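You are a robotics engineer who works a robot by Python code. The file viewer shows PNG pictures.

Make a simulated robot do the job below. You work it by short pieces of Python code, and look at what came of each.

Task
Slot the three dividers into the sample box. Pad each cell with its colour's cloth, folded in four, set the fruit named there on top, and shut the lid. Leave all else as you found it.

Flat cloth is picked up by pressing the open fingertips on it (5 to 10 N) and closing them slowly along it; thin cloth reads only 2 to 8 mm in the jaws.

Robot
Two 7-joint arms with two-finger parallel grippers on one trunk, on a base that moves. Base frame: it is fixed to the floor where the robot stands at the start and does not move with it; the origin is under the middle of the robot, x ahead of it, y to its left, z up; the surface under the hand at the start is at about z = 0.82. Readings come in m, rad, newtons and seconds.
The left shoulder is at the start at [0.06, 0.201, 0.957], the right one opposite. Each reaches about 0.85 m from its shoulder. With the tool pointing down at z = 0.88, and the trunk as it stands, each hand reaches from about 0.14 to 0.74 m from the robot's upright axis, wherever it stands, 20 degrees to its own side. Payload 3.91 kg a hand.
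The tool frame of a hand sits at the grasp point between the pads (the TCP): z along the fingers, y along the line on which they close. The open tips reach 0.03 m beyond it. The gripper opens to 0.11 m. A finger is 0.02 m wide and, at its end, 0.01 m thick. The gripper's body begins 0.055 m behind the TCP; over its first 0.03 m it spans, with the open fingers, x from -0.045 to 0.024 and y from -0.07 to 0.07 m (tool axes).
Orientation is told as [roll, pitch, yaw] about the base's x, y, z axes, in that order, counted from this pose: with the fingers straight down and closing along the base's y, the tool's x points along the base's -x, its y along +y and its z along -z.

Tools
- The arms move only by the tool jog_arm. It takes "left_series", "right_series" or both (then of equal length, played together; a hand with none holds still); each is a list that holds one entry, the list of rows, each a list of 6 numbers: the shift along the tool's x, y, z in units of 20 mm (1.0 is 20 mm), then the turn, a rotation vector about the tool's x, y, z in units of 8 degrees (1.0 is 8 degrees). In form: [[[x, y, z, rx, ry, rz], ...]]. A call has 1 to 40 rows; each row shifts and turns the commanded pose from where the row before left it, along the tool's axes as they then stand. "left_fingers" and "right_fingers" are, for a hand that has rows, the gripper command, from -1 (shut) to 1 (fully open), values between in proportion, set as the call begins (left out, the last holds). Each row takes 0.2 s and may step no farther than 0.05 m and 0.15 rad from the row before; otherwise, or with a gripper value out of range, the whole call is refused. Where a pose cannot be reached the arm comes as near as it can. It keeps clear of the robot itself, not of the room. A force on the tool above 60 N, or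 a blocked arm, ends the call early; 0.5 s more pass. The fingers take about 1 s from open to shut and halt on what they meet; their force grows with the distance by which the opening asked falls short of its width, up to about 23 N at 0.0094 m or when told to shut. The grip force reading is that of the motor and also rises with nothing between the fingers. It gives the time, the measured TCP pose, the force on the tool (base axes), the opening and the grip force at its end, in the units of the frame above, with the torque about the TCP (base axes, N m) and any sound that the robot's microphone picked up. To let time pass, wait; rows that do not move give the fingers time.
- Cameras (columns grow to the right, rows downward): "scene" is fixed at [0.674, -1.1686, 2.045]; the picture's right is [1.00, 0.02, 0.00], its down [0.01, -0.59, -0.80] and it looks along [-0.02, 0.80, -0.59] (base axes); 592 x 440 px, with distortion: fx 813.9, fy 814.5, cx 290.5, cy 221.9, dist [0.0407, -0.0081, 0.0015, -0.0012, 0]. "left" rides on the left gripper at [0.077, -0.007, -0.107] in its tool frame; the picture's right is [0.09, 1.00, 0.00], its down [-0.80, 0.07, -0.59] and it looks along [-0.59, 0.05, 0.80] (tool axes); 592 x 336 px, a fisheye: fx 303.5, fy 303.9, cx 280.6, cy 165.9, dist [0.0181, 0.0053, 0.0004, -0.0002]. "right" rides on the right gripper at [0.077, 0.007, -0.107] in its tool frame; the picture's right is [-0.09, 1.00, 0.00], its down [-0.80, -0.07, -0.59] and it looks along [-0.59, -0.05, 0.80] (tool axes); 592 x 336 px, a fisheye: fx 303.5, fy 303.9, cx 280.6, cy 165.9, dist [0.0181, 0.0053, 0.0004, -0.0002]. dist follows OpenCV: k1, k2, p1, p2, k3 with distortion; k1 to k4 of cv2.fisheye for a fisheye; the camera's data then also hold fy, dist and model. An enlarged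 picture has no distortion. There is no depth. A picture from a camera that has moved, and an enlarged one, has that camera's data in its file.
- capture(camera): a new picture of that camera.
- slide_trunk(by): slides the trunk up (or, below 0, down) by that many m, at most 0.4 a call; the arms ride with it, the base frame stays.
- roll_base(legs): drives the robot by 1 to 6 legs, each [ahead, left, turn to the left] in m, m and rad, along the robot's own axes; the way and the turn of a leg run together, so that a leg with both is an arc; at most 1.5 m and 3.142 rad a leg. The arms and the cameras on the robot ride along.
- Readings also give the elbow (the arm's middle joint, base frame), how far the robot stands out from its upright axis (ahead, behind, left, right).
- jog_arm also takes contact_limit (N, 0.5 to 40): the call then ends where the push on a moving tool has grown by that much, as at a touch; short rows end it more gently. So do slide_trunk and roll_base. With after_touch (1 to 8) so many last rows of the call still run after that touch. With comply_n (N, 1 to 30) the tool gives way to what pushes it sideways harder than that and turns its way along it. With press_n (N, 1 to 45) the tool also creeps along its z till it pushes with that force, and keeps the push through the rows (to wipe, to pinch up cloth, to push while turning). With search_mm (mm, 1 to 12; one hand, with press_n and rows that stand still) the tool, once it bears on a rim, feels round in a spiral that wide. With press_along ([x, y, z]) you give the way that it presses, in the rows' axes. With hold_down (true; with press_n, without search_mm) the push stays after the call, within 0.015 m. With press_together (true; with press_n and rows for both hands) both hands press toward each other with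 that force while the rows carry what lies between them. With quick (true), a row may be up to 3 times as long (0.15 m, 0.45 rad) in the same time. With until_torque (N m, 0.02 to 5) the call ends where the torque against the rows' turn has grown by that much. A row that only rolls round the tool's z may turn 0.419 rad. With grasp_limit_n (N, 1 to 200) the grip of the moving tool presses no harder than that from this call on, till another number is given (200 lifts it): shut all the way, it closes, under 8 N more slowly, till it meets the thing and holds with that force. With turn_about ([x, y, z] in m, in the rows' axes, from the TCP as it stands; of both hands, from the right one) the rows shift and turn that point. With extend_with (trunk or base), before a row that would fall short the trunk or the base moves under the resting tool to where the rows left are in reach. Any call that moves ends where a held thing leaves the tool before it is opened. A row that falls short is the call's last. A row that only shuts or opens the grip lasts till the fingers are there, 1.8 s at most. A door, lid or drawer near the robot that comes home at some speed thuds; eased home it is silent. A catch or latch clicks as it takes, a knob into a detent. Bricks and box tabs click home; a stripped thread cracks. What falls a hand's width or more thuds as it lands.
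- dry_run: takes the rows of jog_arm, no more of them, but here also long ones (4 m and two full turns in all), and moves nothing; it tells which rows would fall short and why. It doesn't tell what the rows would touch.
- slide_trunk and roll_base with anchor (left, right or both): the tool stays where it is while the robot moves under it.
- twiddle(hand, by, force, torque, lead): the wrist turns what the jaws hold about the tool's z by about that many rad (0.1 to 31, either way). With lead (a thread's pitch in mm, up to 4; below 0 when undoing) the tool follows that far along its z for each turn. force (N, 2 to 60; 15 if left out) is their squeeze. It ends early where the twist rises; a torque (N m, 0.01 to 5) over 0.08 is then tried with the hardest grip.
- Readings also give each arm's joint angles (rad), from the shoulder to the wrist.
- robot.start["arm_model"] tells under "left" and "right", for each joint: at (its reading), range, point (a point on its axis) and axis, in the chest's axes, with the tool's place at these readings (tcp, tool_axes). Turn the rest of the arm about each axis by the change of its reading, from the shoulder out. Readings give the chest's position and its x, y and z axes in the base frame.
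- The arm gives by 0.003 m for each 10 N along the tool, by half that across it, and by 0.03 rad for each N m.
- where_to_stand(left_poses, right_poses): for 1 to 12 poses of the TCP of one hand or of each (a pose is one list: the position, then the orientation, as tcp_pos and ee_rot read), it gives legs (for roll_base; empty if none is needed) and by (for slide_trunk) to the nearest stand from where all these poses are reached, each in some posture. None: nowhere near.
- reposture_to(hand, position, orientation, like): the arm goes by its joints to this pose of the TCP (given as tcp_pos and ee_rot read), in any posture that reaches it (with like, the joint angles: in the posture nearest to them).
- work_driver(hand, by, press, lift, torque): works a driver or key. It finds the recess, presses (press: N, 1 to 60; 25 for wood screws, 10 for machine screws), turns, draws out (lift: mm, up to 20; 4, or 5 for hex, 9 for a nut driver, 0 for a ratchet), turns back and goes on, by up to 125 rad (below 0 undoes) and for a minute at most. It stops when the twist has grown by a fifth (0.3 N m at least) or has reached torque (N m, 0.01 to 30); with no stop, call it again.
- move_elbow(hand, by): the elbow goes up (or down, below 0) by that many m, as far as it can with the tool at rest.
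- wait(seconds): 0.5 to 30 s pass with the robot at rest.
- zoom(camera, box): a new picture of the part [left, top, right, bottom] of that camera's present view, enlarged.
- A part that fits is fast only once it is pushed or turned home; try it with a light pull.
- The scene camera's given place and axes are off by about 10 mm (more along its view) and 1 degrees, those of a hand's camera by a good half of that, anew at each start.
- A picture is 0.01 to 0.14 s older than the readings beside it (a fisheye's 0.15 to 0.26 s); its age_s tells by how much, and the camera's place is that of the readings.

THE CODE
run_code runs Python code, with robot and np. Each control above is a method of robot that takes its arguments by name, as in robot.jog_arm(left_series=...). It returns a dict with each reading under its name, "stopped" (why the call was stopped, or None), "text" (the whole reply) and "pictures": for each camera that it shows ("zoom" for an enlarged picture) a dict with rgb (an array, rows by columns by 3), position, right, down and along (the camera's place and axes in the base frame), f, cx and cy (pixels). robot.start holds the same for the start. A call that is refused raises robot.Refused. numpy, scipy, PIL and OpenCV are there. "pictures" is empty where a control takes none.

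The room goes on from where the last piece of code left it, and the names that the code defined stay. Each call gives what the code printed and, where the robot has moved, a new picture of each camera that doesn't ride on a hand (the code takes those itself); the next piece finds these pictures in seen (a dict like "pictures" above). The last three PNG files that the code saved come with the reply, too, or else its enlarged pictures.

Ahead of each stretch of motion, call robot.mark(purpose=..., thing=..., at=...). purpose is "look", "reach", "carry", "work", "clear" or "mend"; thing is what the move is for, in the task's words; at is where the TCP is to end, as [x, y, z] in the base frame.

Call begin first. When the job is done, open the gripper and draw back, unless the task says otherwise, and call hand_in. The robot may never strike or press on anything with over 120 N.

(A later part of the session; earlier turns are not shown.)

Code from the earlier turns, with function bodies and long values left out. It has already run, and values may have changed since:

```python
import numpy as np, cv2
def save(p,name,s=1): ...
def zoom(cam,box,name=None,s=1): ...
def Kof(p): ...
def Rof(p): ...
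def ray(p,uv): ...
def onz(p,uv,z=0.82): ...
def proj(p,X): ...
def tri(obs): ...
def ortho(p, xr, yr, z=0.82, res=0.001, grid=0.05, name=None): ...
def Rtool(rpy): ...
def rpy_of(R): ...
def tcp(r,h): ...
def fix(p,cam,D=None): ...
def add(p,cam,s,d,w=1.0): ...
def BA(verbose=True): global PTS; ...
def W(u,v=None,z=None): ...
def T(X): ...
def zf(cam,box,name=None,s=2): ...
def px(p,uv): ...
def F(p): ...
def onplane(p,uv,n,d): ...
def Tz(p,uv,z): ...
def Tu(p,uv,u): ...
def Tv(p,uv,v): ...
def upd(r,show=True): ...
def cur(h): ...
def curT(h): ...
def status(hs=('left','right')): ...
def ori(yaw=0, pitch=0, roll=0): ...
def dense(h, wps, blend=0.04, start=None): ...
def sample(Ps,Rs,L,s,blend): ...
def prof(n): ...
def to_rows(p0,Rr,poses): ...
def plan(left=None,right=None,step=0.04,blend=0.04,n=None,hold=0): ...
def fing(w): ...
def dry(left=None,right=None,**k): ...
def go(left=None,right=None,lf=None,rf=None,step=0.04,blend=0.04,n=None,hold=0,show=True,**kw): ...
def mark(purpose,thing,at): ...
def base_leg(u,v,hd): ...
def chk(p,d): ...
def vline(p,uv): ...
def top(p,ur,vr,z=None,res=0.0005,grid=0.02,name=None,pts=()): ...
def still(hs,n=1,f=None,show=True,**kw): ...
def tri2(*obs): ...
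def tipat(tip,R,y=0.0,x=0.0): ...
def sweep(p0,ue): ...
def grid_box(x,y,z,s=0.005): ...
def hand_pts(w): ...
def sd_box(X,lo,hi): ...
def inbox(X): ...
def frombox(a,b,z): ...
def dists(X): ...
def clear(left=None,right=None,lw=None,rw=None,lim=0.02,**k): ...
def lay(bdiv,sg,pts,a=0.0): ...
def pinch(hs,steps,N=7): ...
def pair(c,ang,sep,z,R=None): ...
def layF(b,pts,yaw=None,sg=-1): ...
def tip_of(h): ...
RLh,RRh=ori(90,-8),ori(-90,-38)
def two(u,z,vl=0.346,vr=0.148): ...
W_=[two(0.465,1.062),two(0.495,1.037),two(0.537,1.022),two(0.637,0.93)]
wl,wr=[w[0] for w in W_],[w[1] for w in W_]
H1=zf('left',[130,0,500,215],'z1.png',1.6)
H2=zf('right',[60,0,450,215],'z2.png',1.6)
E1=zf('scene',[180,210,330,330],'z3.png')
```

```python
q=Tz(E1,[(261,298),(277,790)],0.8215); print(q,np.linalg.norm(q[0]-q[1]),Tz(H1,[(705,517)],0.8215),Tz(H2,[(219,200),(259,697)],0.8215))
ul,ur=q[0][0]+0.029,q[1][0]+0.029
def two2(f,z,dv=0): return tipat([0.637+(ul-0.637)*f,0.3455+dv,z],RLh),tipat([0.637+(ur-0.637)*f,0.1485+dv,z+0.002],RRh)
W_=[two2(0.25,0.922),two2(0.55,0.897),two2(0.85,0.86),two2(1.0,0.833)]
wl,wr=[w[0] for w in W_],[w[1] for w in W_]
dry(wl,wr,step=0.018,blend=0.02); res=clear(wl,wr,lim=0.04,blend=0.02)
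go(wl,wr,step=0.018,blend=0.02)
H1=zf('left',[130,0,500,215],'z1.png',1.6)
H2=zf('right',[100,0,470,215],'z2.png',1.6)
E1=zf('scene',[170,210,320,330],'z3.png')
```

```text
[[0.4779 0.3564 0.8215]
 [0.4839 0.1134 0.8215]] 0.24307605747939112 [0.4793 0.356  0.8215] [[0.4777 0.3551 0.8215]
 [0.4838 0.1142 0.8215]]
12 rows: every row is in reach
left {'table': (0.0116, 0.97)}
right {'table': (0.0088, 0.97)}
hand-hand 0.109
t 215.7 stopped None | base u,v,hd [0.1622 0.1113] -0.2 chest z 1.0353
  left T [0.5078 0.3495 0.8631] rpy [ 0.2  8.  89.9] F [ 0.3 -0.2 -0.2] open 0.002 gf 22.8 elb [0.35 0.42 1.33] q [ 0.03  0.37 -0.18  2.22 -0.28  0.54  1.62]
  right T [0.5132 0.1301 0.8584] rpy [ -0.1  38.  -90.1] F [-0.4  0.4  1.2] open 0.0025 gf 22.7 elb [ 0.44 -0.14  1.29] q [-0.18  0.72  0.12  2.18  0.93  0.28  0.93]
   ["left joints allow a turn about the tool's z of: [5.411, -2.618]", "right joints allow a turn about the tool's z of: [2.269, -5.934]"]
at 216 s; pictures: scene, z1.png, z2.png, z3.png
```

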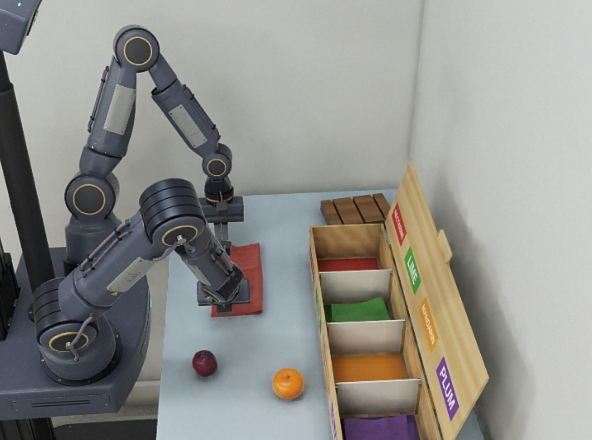

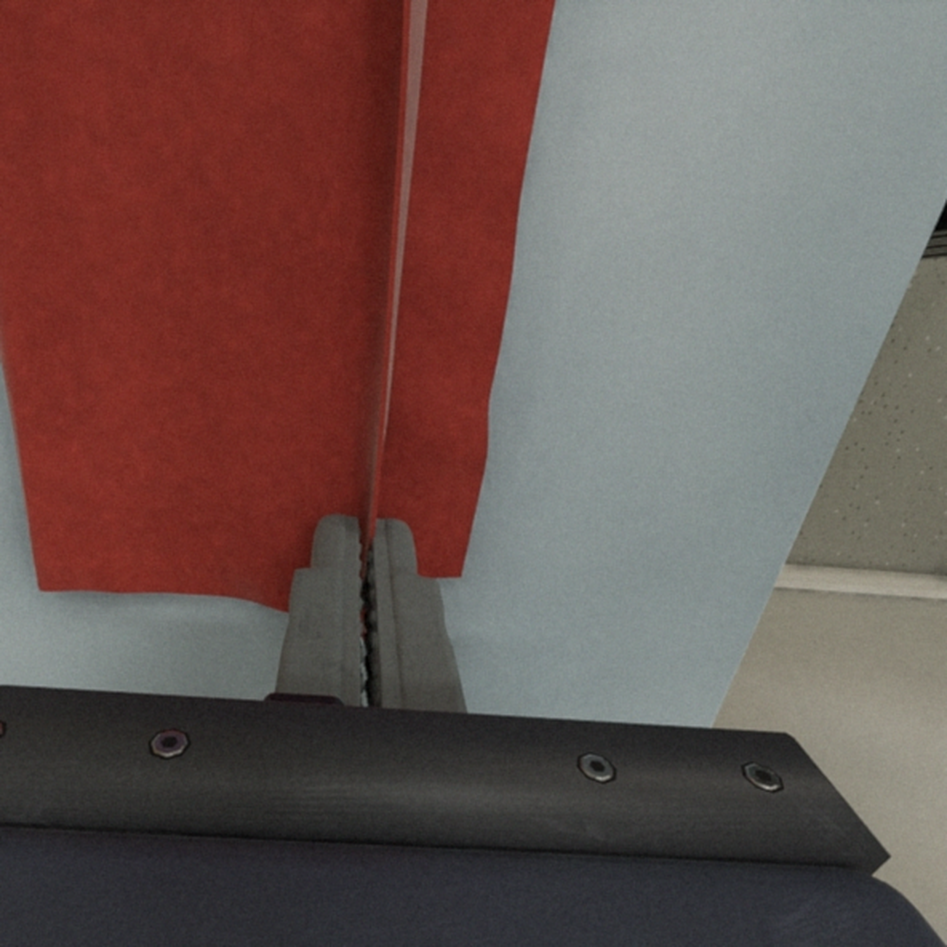

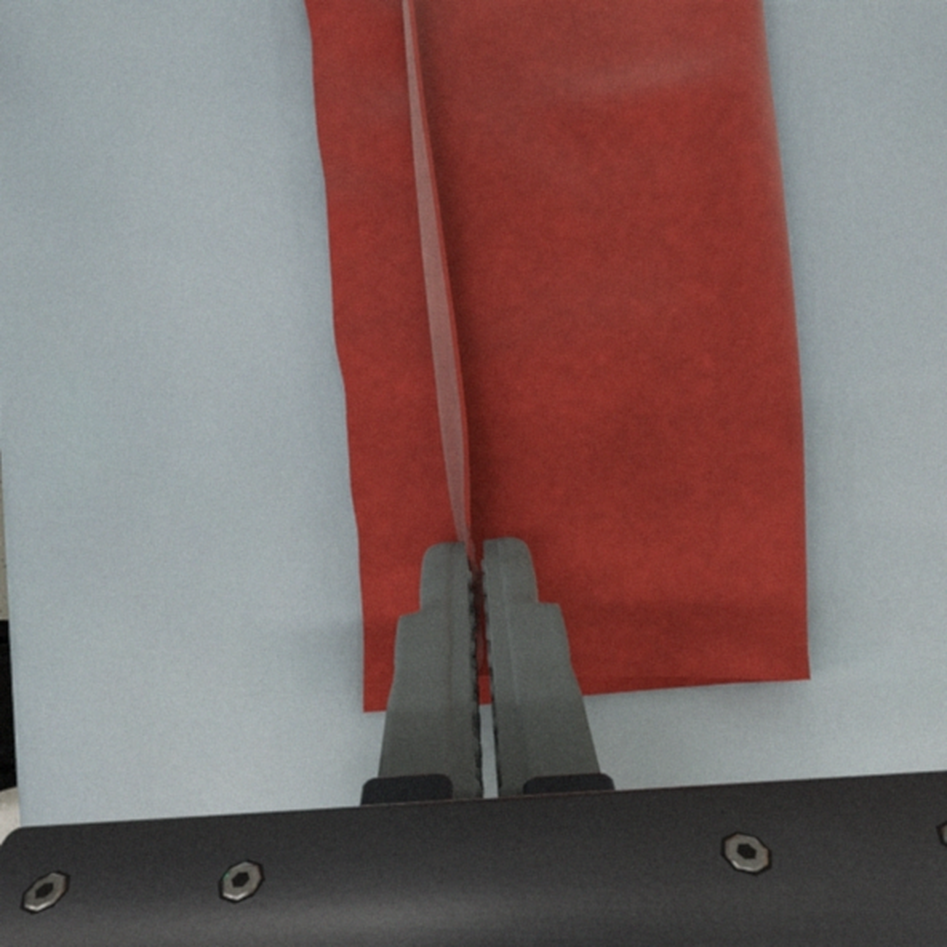

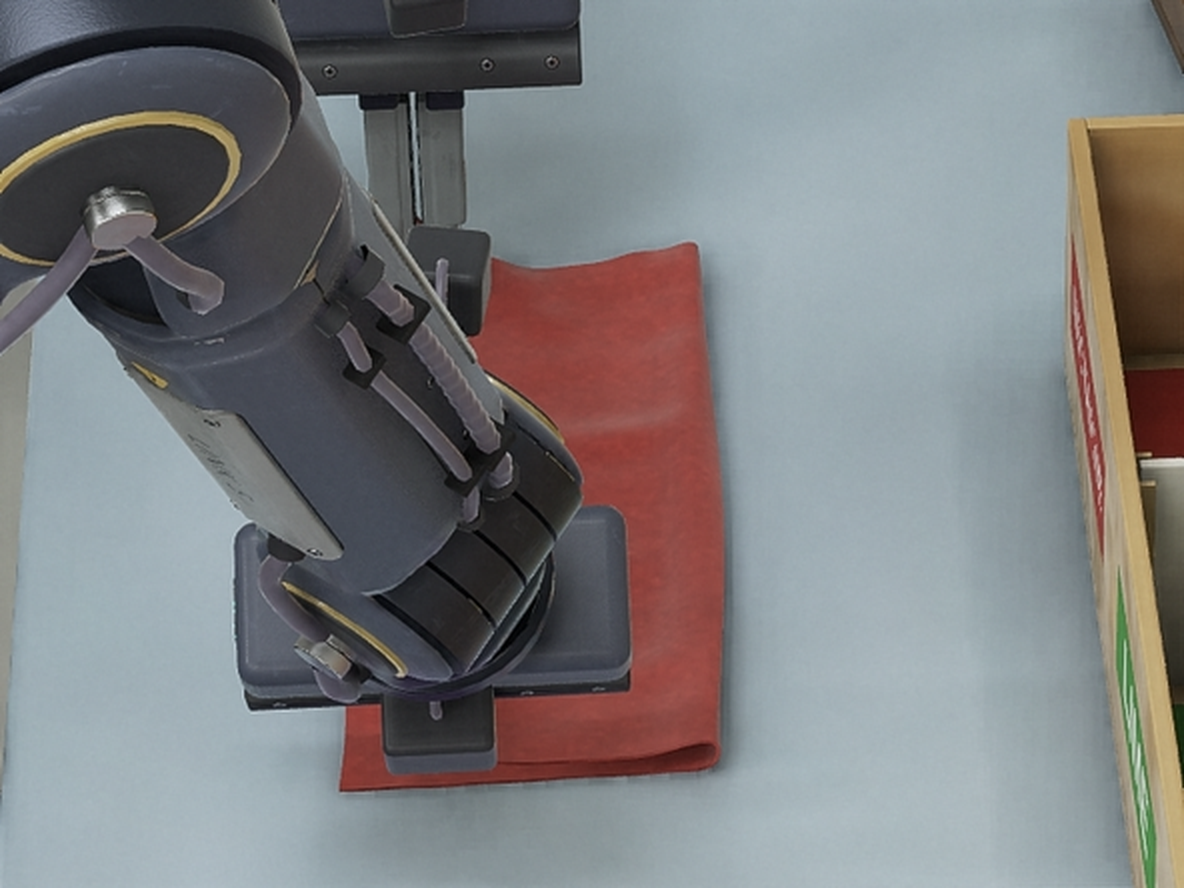

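```python
mark('clear','red cloth',curT('left')[0]+[0,0,0.08])
still(['left','right'],1,f=0.06,show=False)
H1=zf('left',[150,0,450,215],'z1.png',1.6)
H2=zf('right',[150,0,450,215],'z2.png',1.6)
```

```text
at 217 s; pictures: scene, z1.png, z2.png
```

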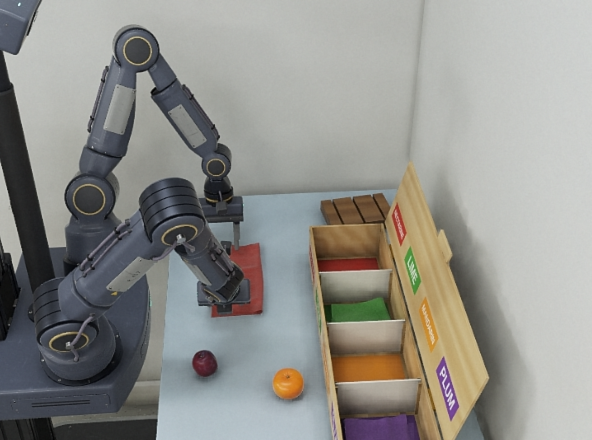

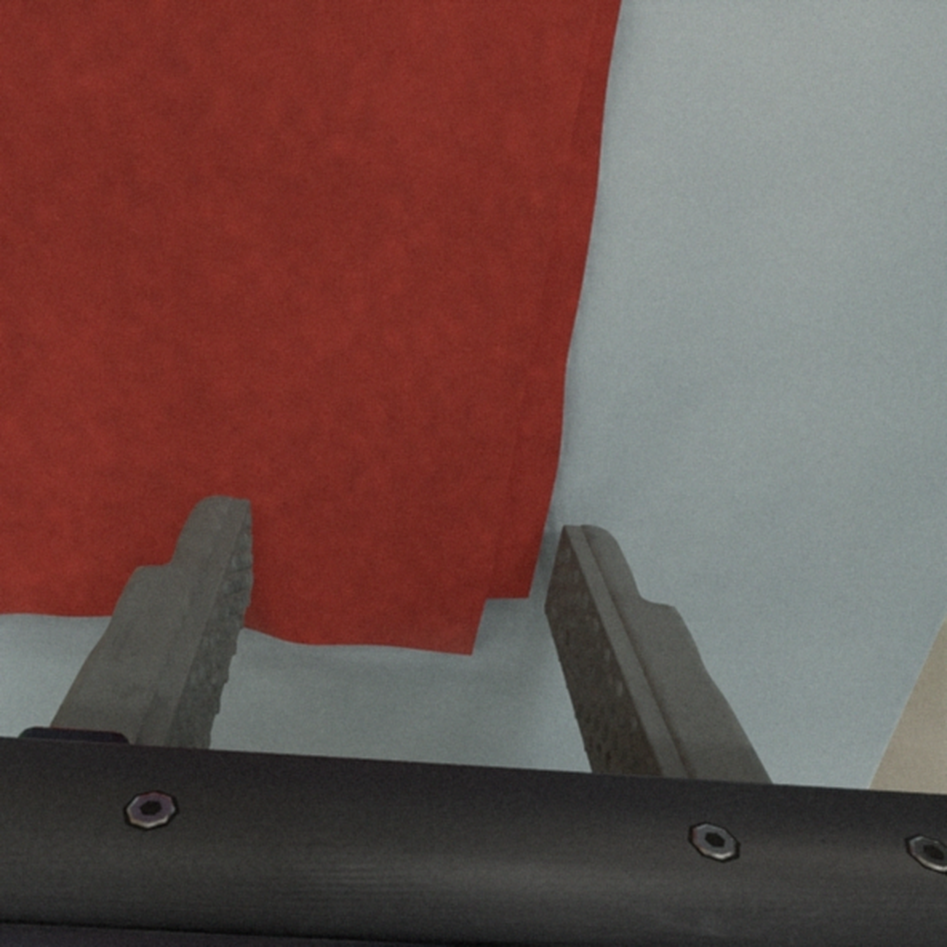

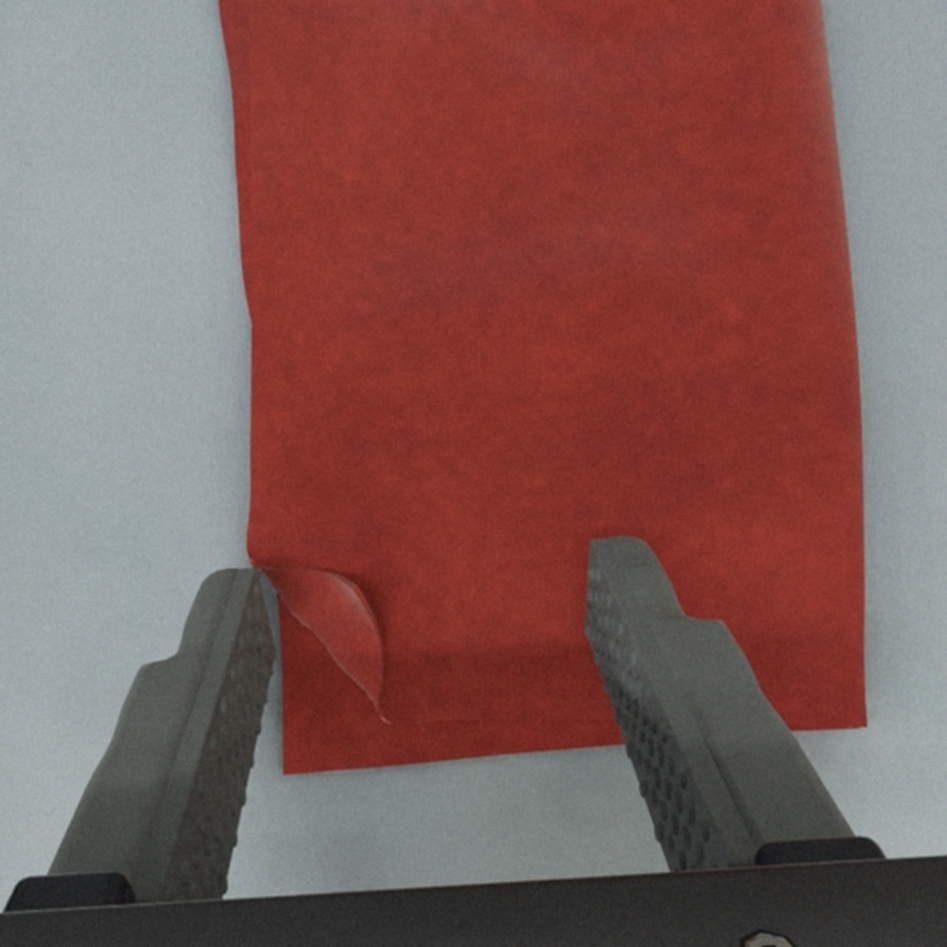

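```python
cr=Tz(H2,[(252,558),(385,720)],0.8245); print(cr,Tz(H2,[(355,590)],0.832),Tz(H2,[(355,590)],0.838),Tz(H2,[(284,773)],0.8215))
p,R=curT('right'); print('rear finger low corner',p+R@[-0.01,0.03,0.03])
m=cr.mean(0); n_=np.array([-(cr[0]-cr[1])[1],(cr[0]-cr[1])[0],0]); n_/=np.linalg.norm(n_); n_*=np.sign(-n_[0]); print(m,n_)
def lowc(pt,z): return tipat([pt[0],pt[1],z],RRh,0.03,-0.01)
wr=[lowc(m-n_*0.024,0.828),lowc(m-n_*0.008,0.8295),lowc(m+n_*0.004,0.827),lowc(m+n_*0.012,0.8248),lowc(m+n_*0.012,0.86)]
pl,_=curT('left')
wl=[(pl+[0,0,0.01],None),(pl+[0,0,0.02],None),(pl+[0,0,0.03],None),(pl+[0.003,0,0.04],None),(pl+[0.012,-0.015,0.07],None)]
dry(wl,wr,step=0.009,blend=0.004); res=clear(wl,wr,lim=0.04,blend=0.004)
```

```text
[[0.4777 0.1588 0.8245]
 [0.5028 0.1235 0.8245]] [0.4993 0.1494 0.832 ] [0.4999 0.1486 0.838 ] [0.4807 0.1139 0.8215]
rear finger low corner [0.5434 0.1402 0.8287]
[0.4902 0.1412 0.8245] [-0.8144 -0.5803  0.    ]
15 rows: every row is in reach
left {'table': (0.0124, 0.0)}
right {'table': (0.006, 0.62)}
hand-hand 0.094
at 217 s; pictures: scene
```

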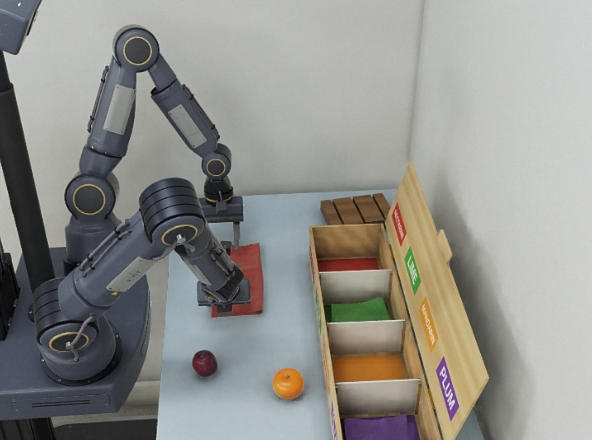

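```python
mark('work','red cloth',wr[-1][0])
go(wl,wr,step=0.009,blend=0.004)
H1=zf('left',[100,0,480,215],'z1.png',1.6)
H2=zf('right',[150,0,450,215],'z2.png',1.6)
```

```text
t 220.3 stopped None | base u,v,hd [0.1622 0.1113] -0.2 chest z 1.0353
  left T [0.5198 0.3348 0.9333] rpy [-0.1  8.1 89.9] F [ 0.1  0.2 -0.1] open 0.06 gf 0.1 elb [0.3  0.42 1.35] q [-0.08  0.21 -0.14  2.14 -0.25  0.8   1.69]
  right T [0.4495 0.1237 0.8901] rpy [  0.3  37.9 -89.8] F [-0.3  0.3  0.3] open 0.06 gf 0.1 elb [ 0.4  -0.16  1.31] q [-0.16  0.55  0.25  2.39  1.01  0.19  0.93]
   ["left joints allow a turn about the tool's z of: [4.887, -1.396]", "right joints allow a turn about the tool's z of: [2.269, -6.283]"]
at 220 s; pictures: scene, z1.png, z2.png
```

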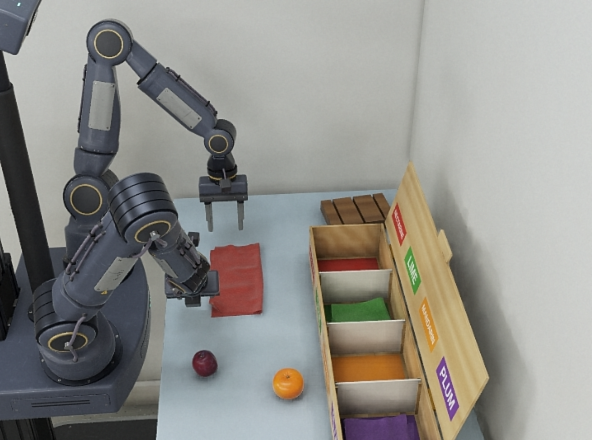

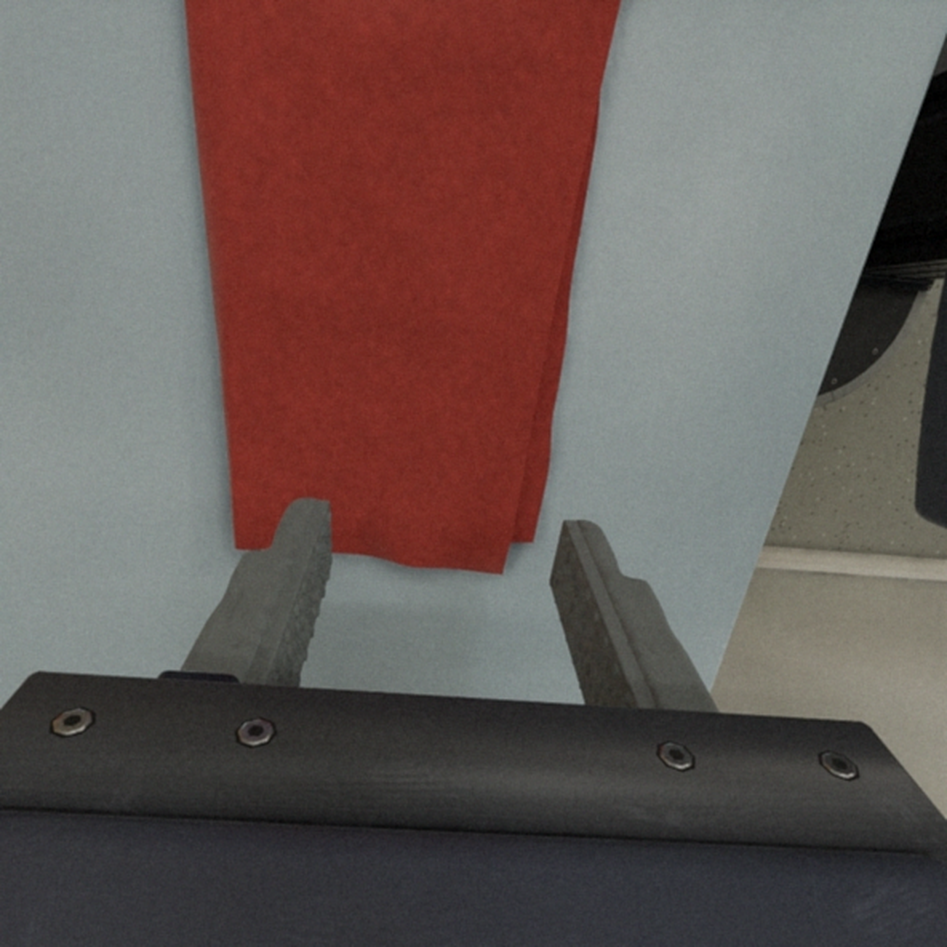

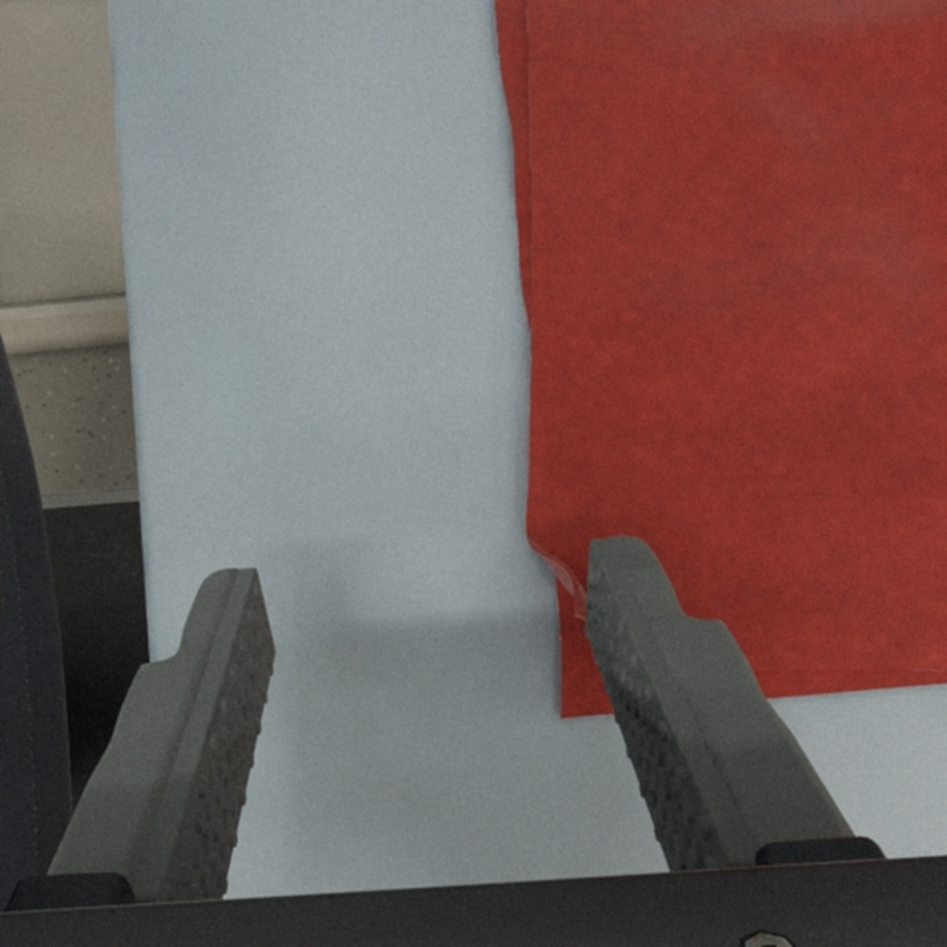

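```python
wr=[([0.47,0.07,0.96],ori(-75,-25)),([0.52,-0.20,0.99],ori(-25,-5)),([0.53,-0.44,0.975],ori(0))]
wl=[([0.525,0.32,0.94],ori(80,-4)),([0.535,0.26,0.93],ori(15)),([0.538,0.238,0.91],ori(1))]
dry(wl,wr); res=clear(wl,wr,0.05,0.04,lim=0.04)
mark('reach','red cloth',[0.539,0.238,0.852])
go(wl,wr,lf=0.05,rf=0.04)
E1=zf('scene',[180,230,300,330],'z3.png')
H2=zf('right',[130,0,440,215],'z2.png',1.8)
top(E1,(0.44,0.64),(0.08,0.40),z=0.823,res=0.0004,name='o1.png');
```

```text
19 rows: every row is in reach
left {}
right {}
hand-hand 0.104
t 225.1 stopped None | base u,v,hd [0.1622 0.1113] -0.2 chest z 1.0348
  left T [0.5381 0.2375 0.9095] rpy [ 0.3 -0.1  1.1] F [-0.1  0.2 -0.2] open 0.05 gf 0.0 elb [0.37 0.39 1.33] q [-0.19  0.45  0.14  2.08 -0.56  0.81  0.77]
  right T [ 0.5301 -0.4396  0.9734] rpy [ 0.1  0.1 -0.1] F [0. 0. 0.] open 0.04 gf 0.0 elb [ 0.34 -0.23  1.32] q [ 0.31  0.37 -0.59  1.46 -0.03  1.11 -0.83]
   ["left joints allow a turn about the tool's z of: [4.189, -3.84]", "right joints allow a turn about the tool's z of: [4.538, -2.269]"]
at 225 s; pictures: scene, z3.png, z2.png, o1.png
```

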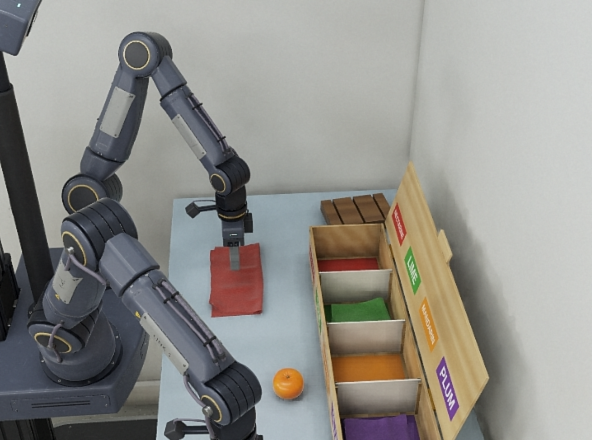

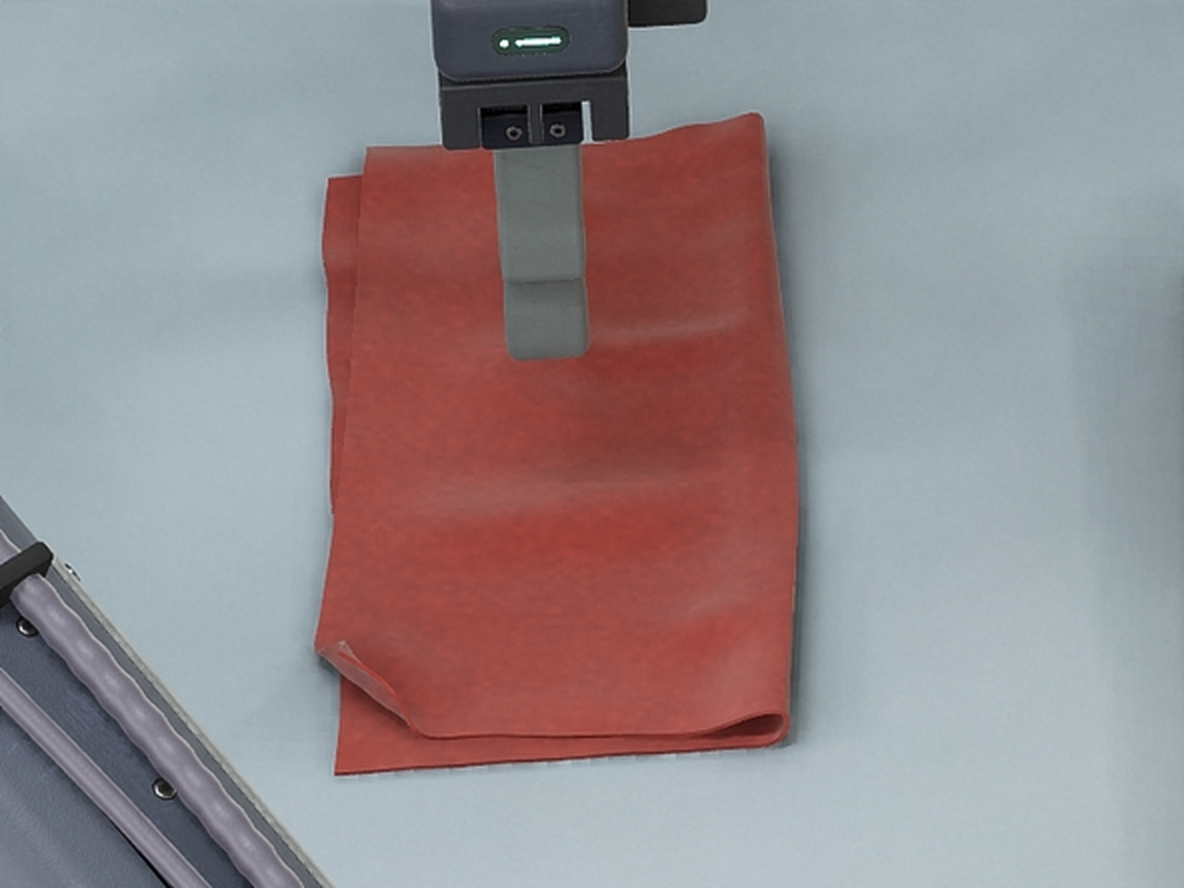

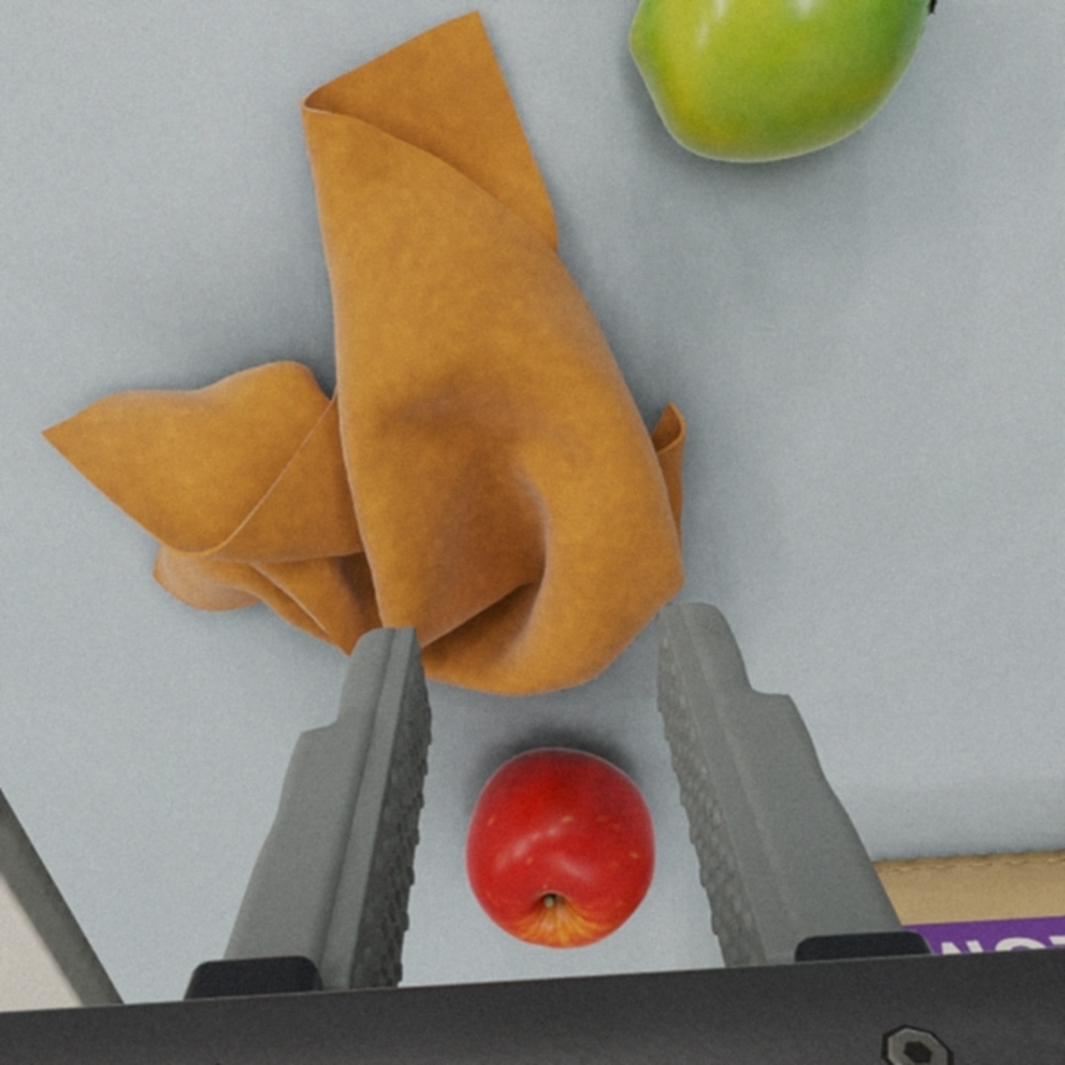

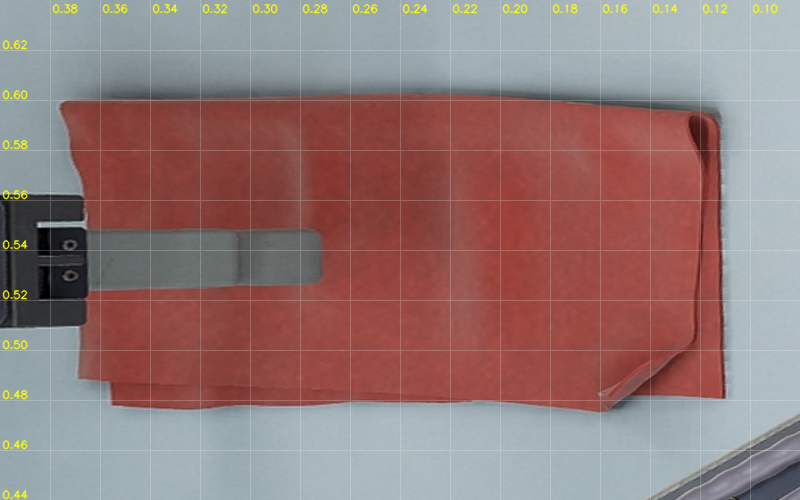

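```python
HO=H2
g=np.array([0.540,0.2395,0.856])
go(left=[(g,ori(0))],step=0.022,show=False)
mark('work','red cloth',g)
r=still(['left'],3,press_n=8,show=False); print(r['left_tcp_pos'],r['left_force'])
for f in (0.035,0.02,0.0): r=still(['left'],1,f=f,press_n=8,show=False)
status(['left'])
H1=zf('left',[100,0,480,215],'z1.png',1.6)
E1=zf('scene',[180,230,300,330],'z3.png')
```

```text
[0.5129, 0.2921, 0.8513] [-0.8, 0.0, 8.8]
t 234.5 stopped None | base u,v,hd [0.1622 0.1113] -0.2 chest z 1.035
  left T [0.5396 0.239  0.8514] rpy [ 0.  -0.1 -0.6] F [1.1 0.4 7.5] open 0.0037 gf 4.8 elb [0.41 0.38 1.31] q [-0.16  0.6   0.08  2.11 -0.69  0.63  0.83]
   ["left joints allow a turn about the tool's z of: [4.189, -3.84]"]
at 234 s; pictures: scene, z1.png, z3.png
```

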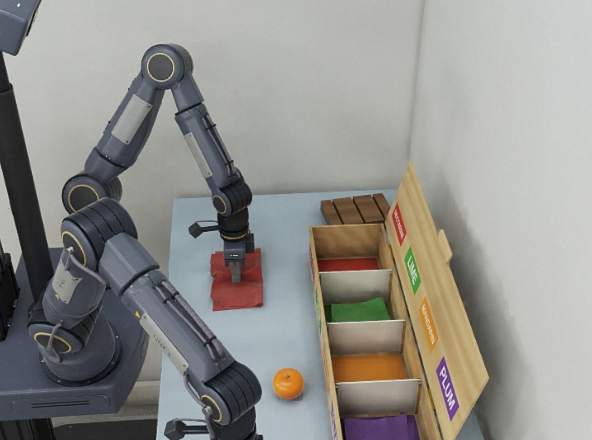

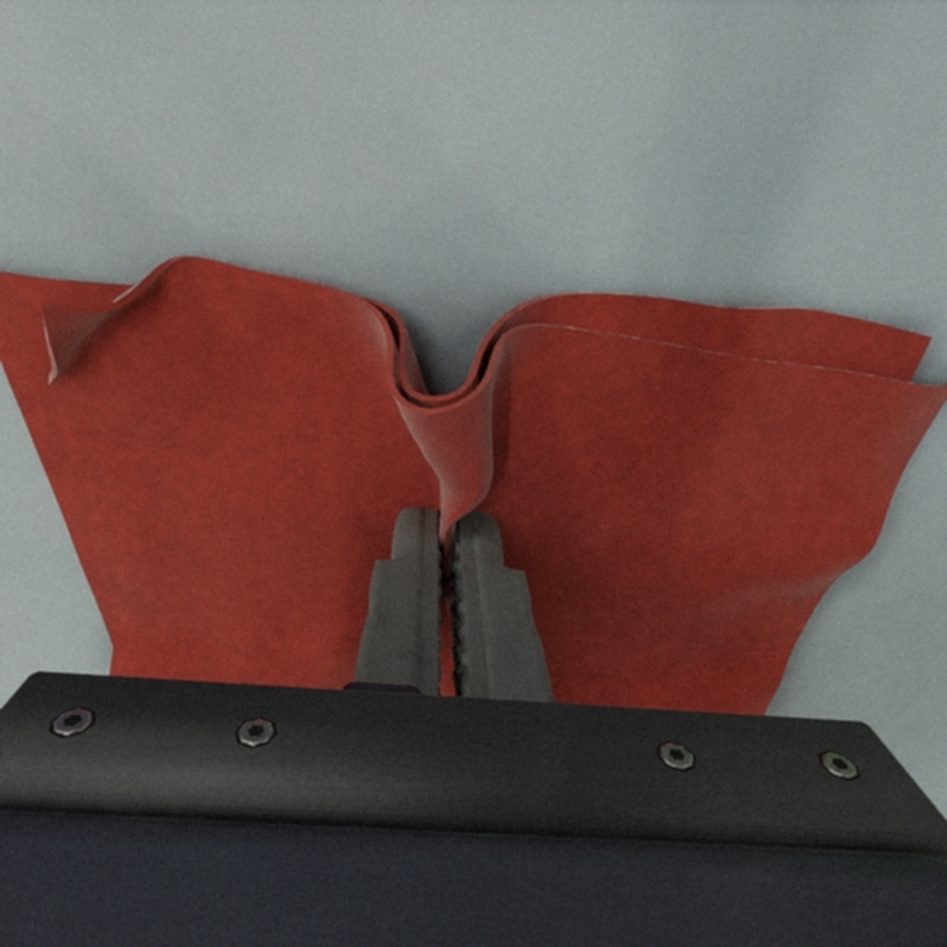

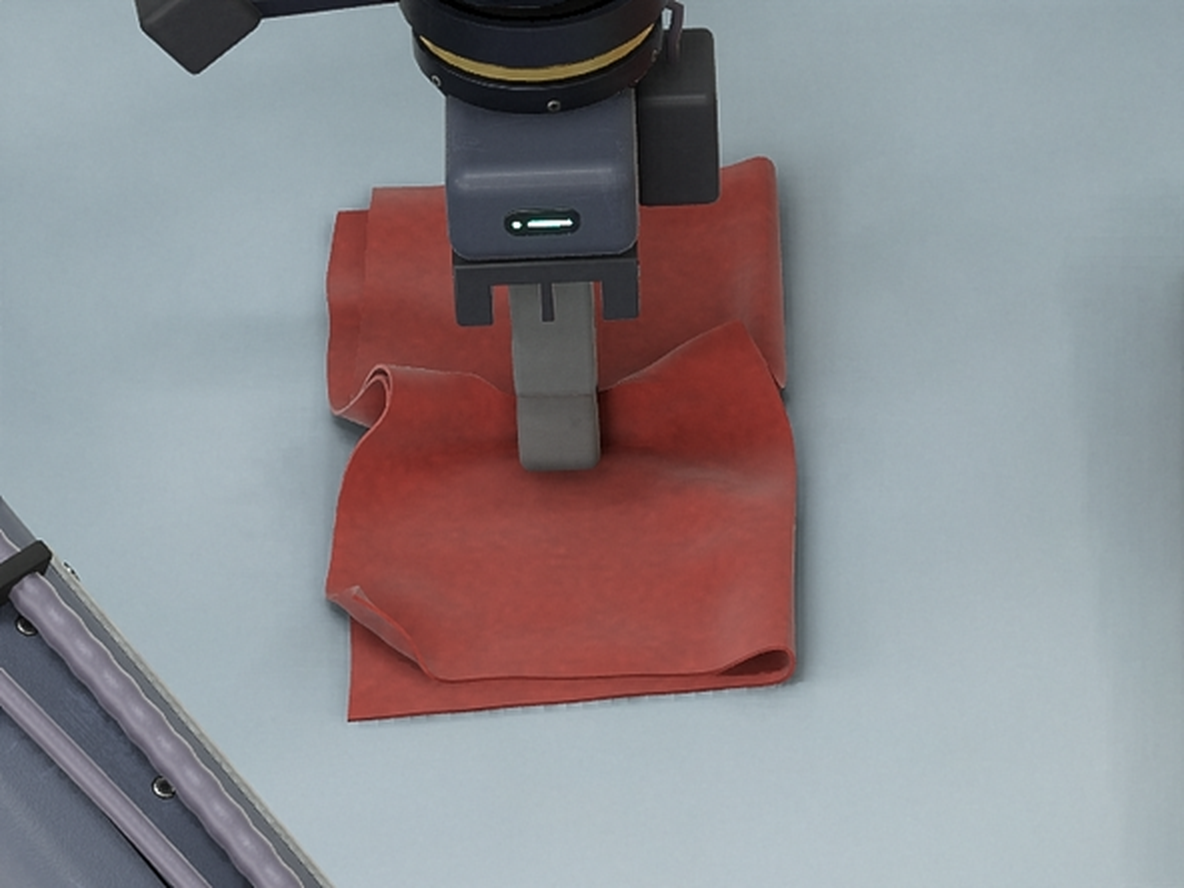

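```python
bR=0.2455
p,R=curT('left')
wl=[([p[0],p[1],0.98],None)]+layF(bR,[(-0.105,1.02,0)])
dry(wl,step=0.028); res=clear(wl,blend=0.03)
mark('carry','red cloth',frombox(0.04,bR,0.87))
go(left=wl,step=0.028,blend=0.03)
H1=zf('left',[150,0,450,215],'z1.png',1.6)
E1=zf('scene',[220,180,350,310],'z3.png')
```

```text
24 rows: every row is in reach
left {'table': (0.0035, 0.0)}
hand-hand 0.508
t 239.6 stopped None | base u,v,hd [0.1622 0.1113] -0.2 chest z 1.035
  left T [0.619  0.2229 1.047 ] rpy [ 0.2  0.  89.6] F [-0.1  0.1 -0.4] open 0.0035 gf 4.0 elb [0.35 0.36 1.34] q [-0.42  0.43 -0.05  1.58 -0.32  1.28  2.05]
  right T [ 0.53   -0.4397  0.9734] rpy [ 0.1  0.1 -0.1] F [0. 0. 0.] open 0.04 gf 0.0 elb [ 0.34 -0.23  1.32] q [ 0.31  0.37 -0.59  1.46 -0.03  1.11 -0.83]
   ["left joints allow a turn about the tool's z of: [5.585, -1.047]"]
at 240 s; pictures: scene, z1.png, z3.png
```

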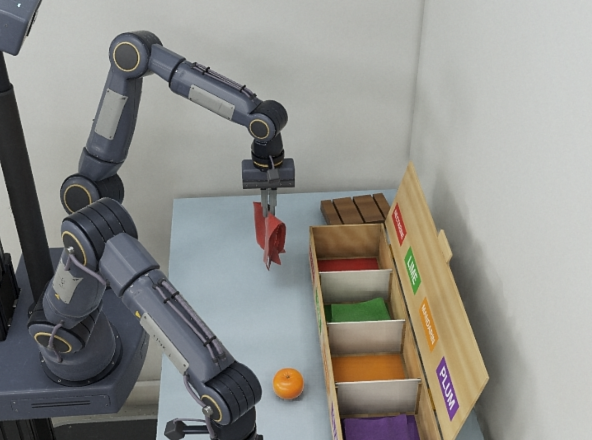

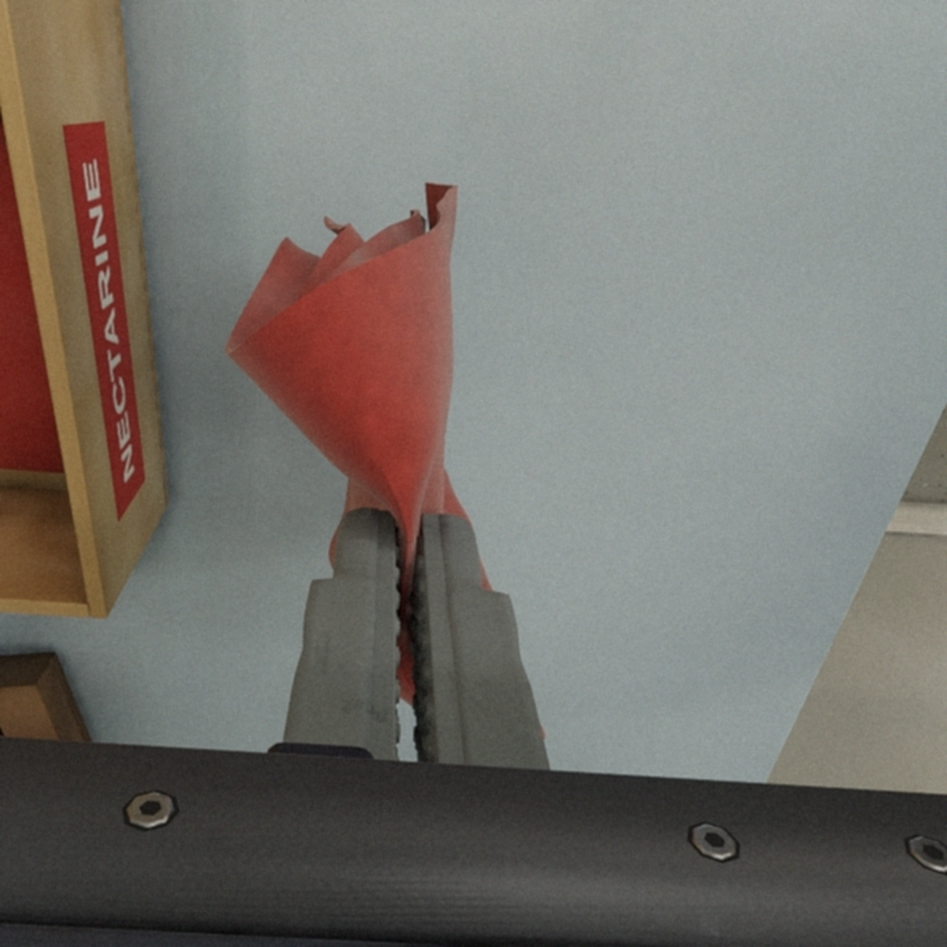

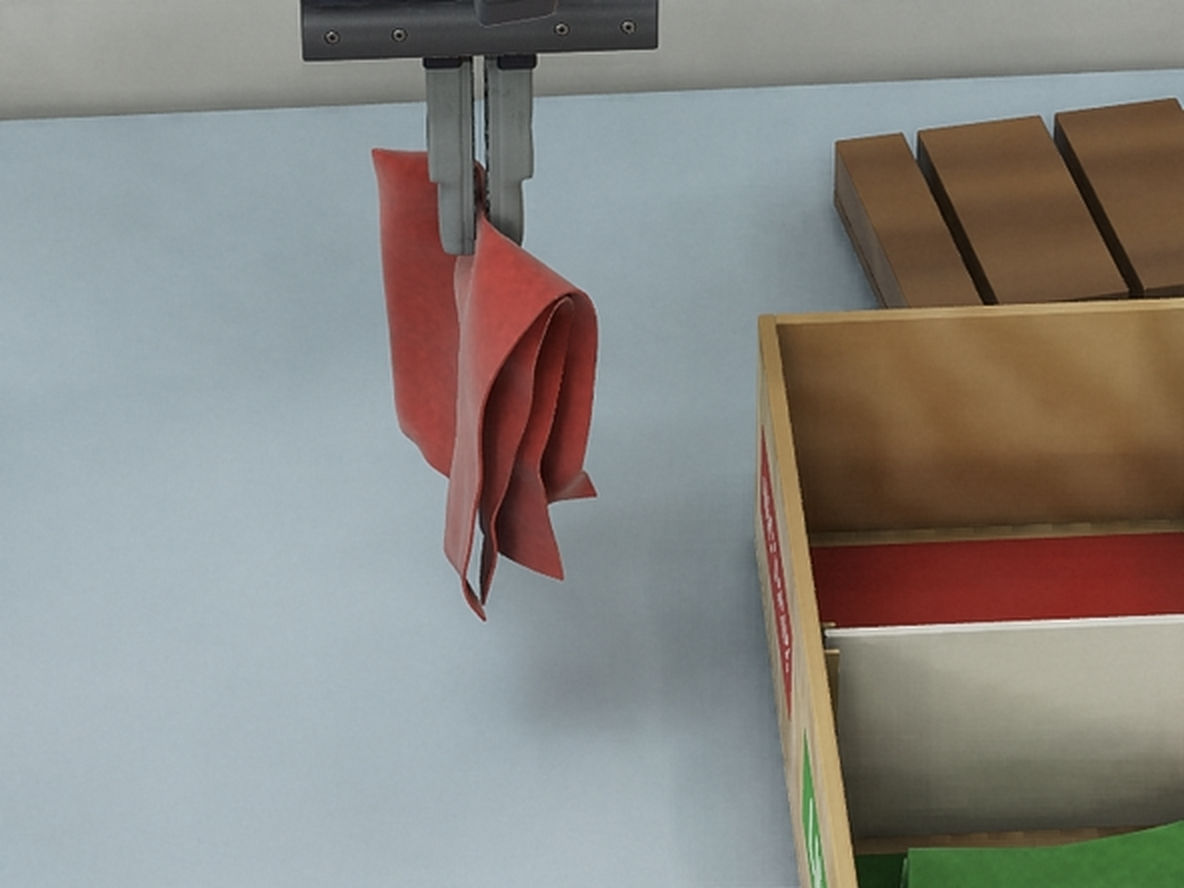

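```python
wl=layF(bR,[(-0.035,0.985,0),(0.012,0.95,3),(0.058,0.884,6),(0.090,0.859,8),(0.120,0.841,10)])
dry(wl,step=0.022,blend=0.02); res=clear(wl,blend=0.02)
if min(v[0] for v in res['left'].values())>0.004:
    go(left=wl,step=0.02,blend=0.02)
    H1=zf('left',[150,0,500,215],'z1.png',1.6)
    E1=zf('scene',[290,205,420,305],'z3.png')
```

```text
15 rows: every row is in reach
left {'front': (0.0176, 0.54), 'back': (0.0163, 0.98), 'lid': (0.0156, 0.98), 'table': (0.0189, 0.98)}
hand-hand 0.511
t 244.4 stopped None | base u,v,hd [0.1622 0.1113] -0.2 chest z 1.0351
  left T [0.8376 0.2178 0.8696] rpy [-9.9  0.2 89.4] F [-0.4  0.   0.2] open 0.0035 gf 4.7 elb [0.52 0.3  1.19] q [-0.2   1.13 -0.08  0.92 -0.35  1.01  1.88]
  right T [ 0.53   -0.4399  0.9733] rpy [ 0.1  0.1 -0.1] F [-0.  -0.2  0. ] open 0.04 gf 0.0 elb [ 0.34 -0.23  1.32] q [ 0.31  0.37 -0.59  1.46 -0.04  1.11 -0.83]
   ["left joints allow a turn about the tool's z of: [5.061, -1.396]"]
at 244 s; pictures: scene, z1.png, z3.png
```

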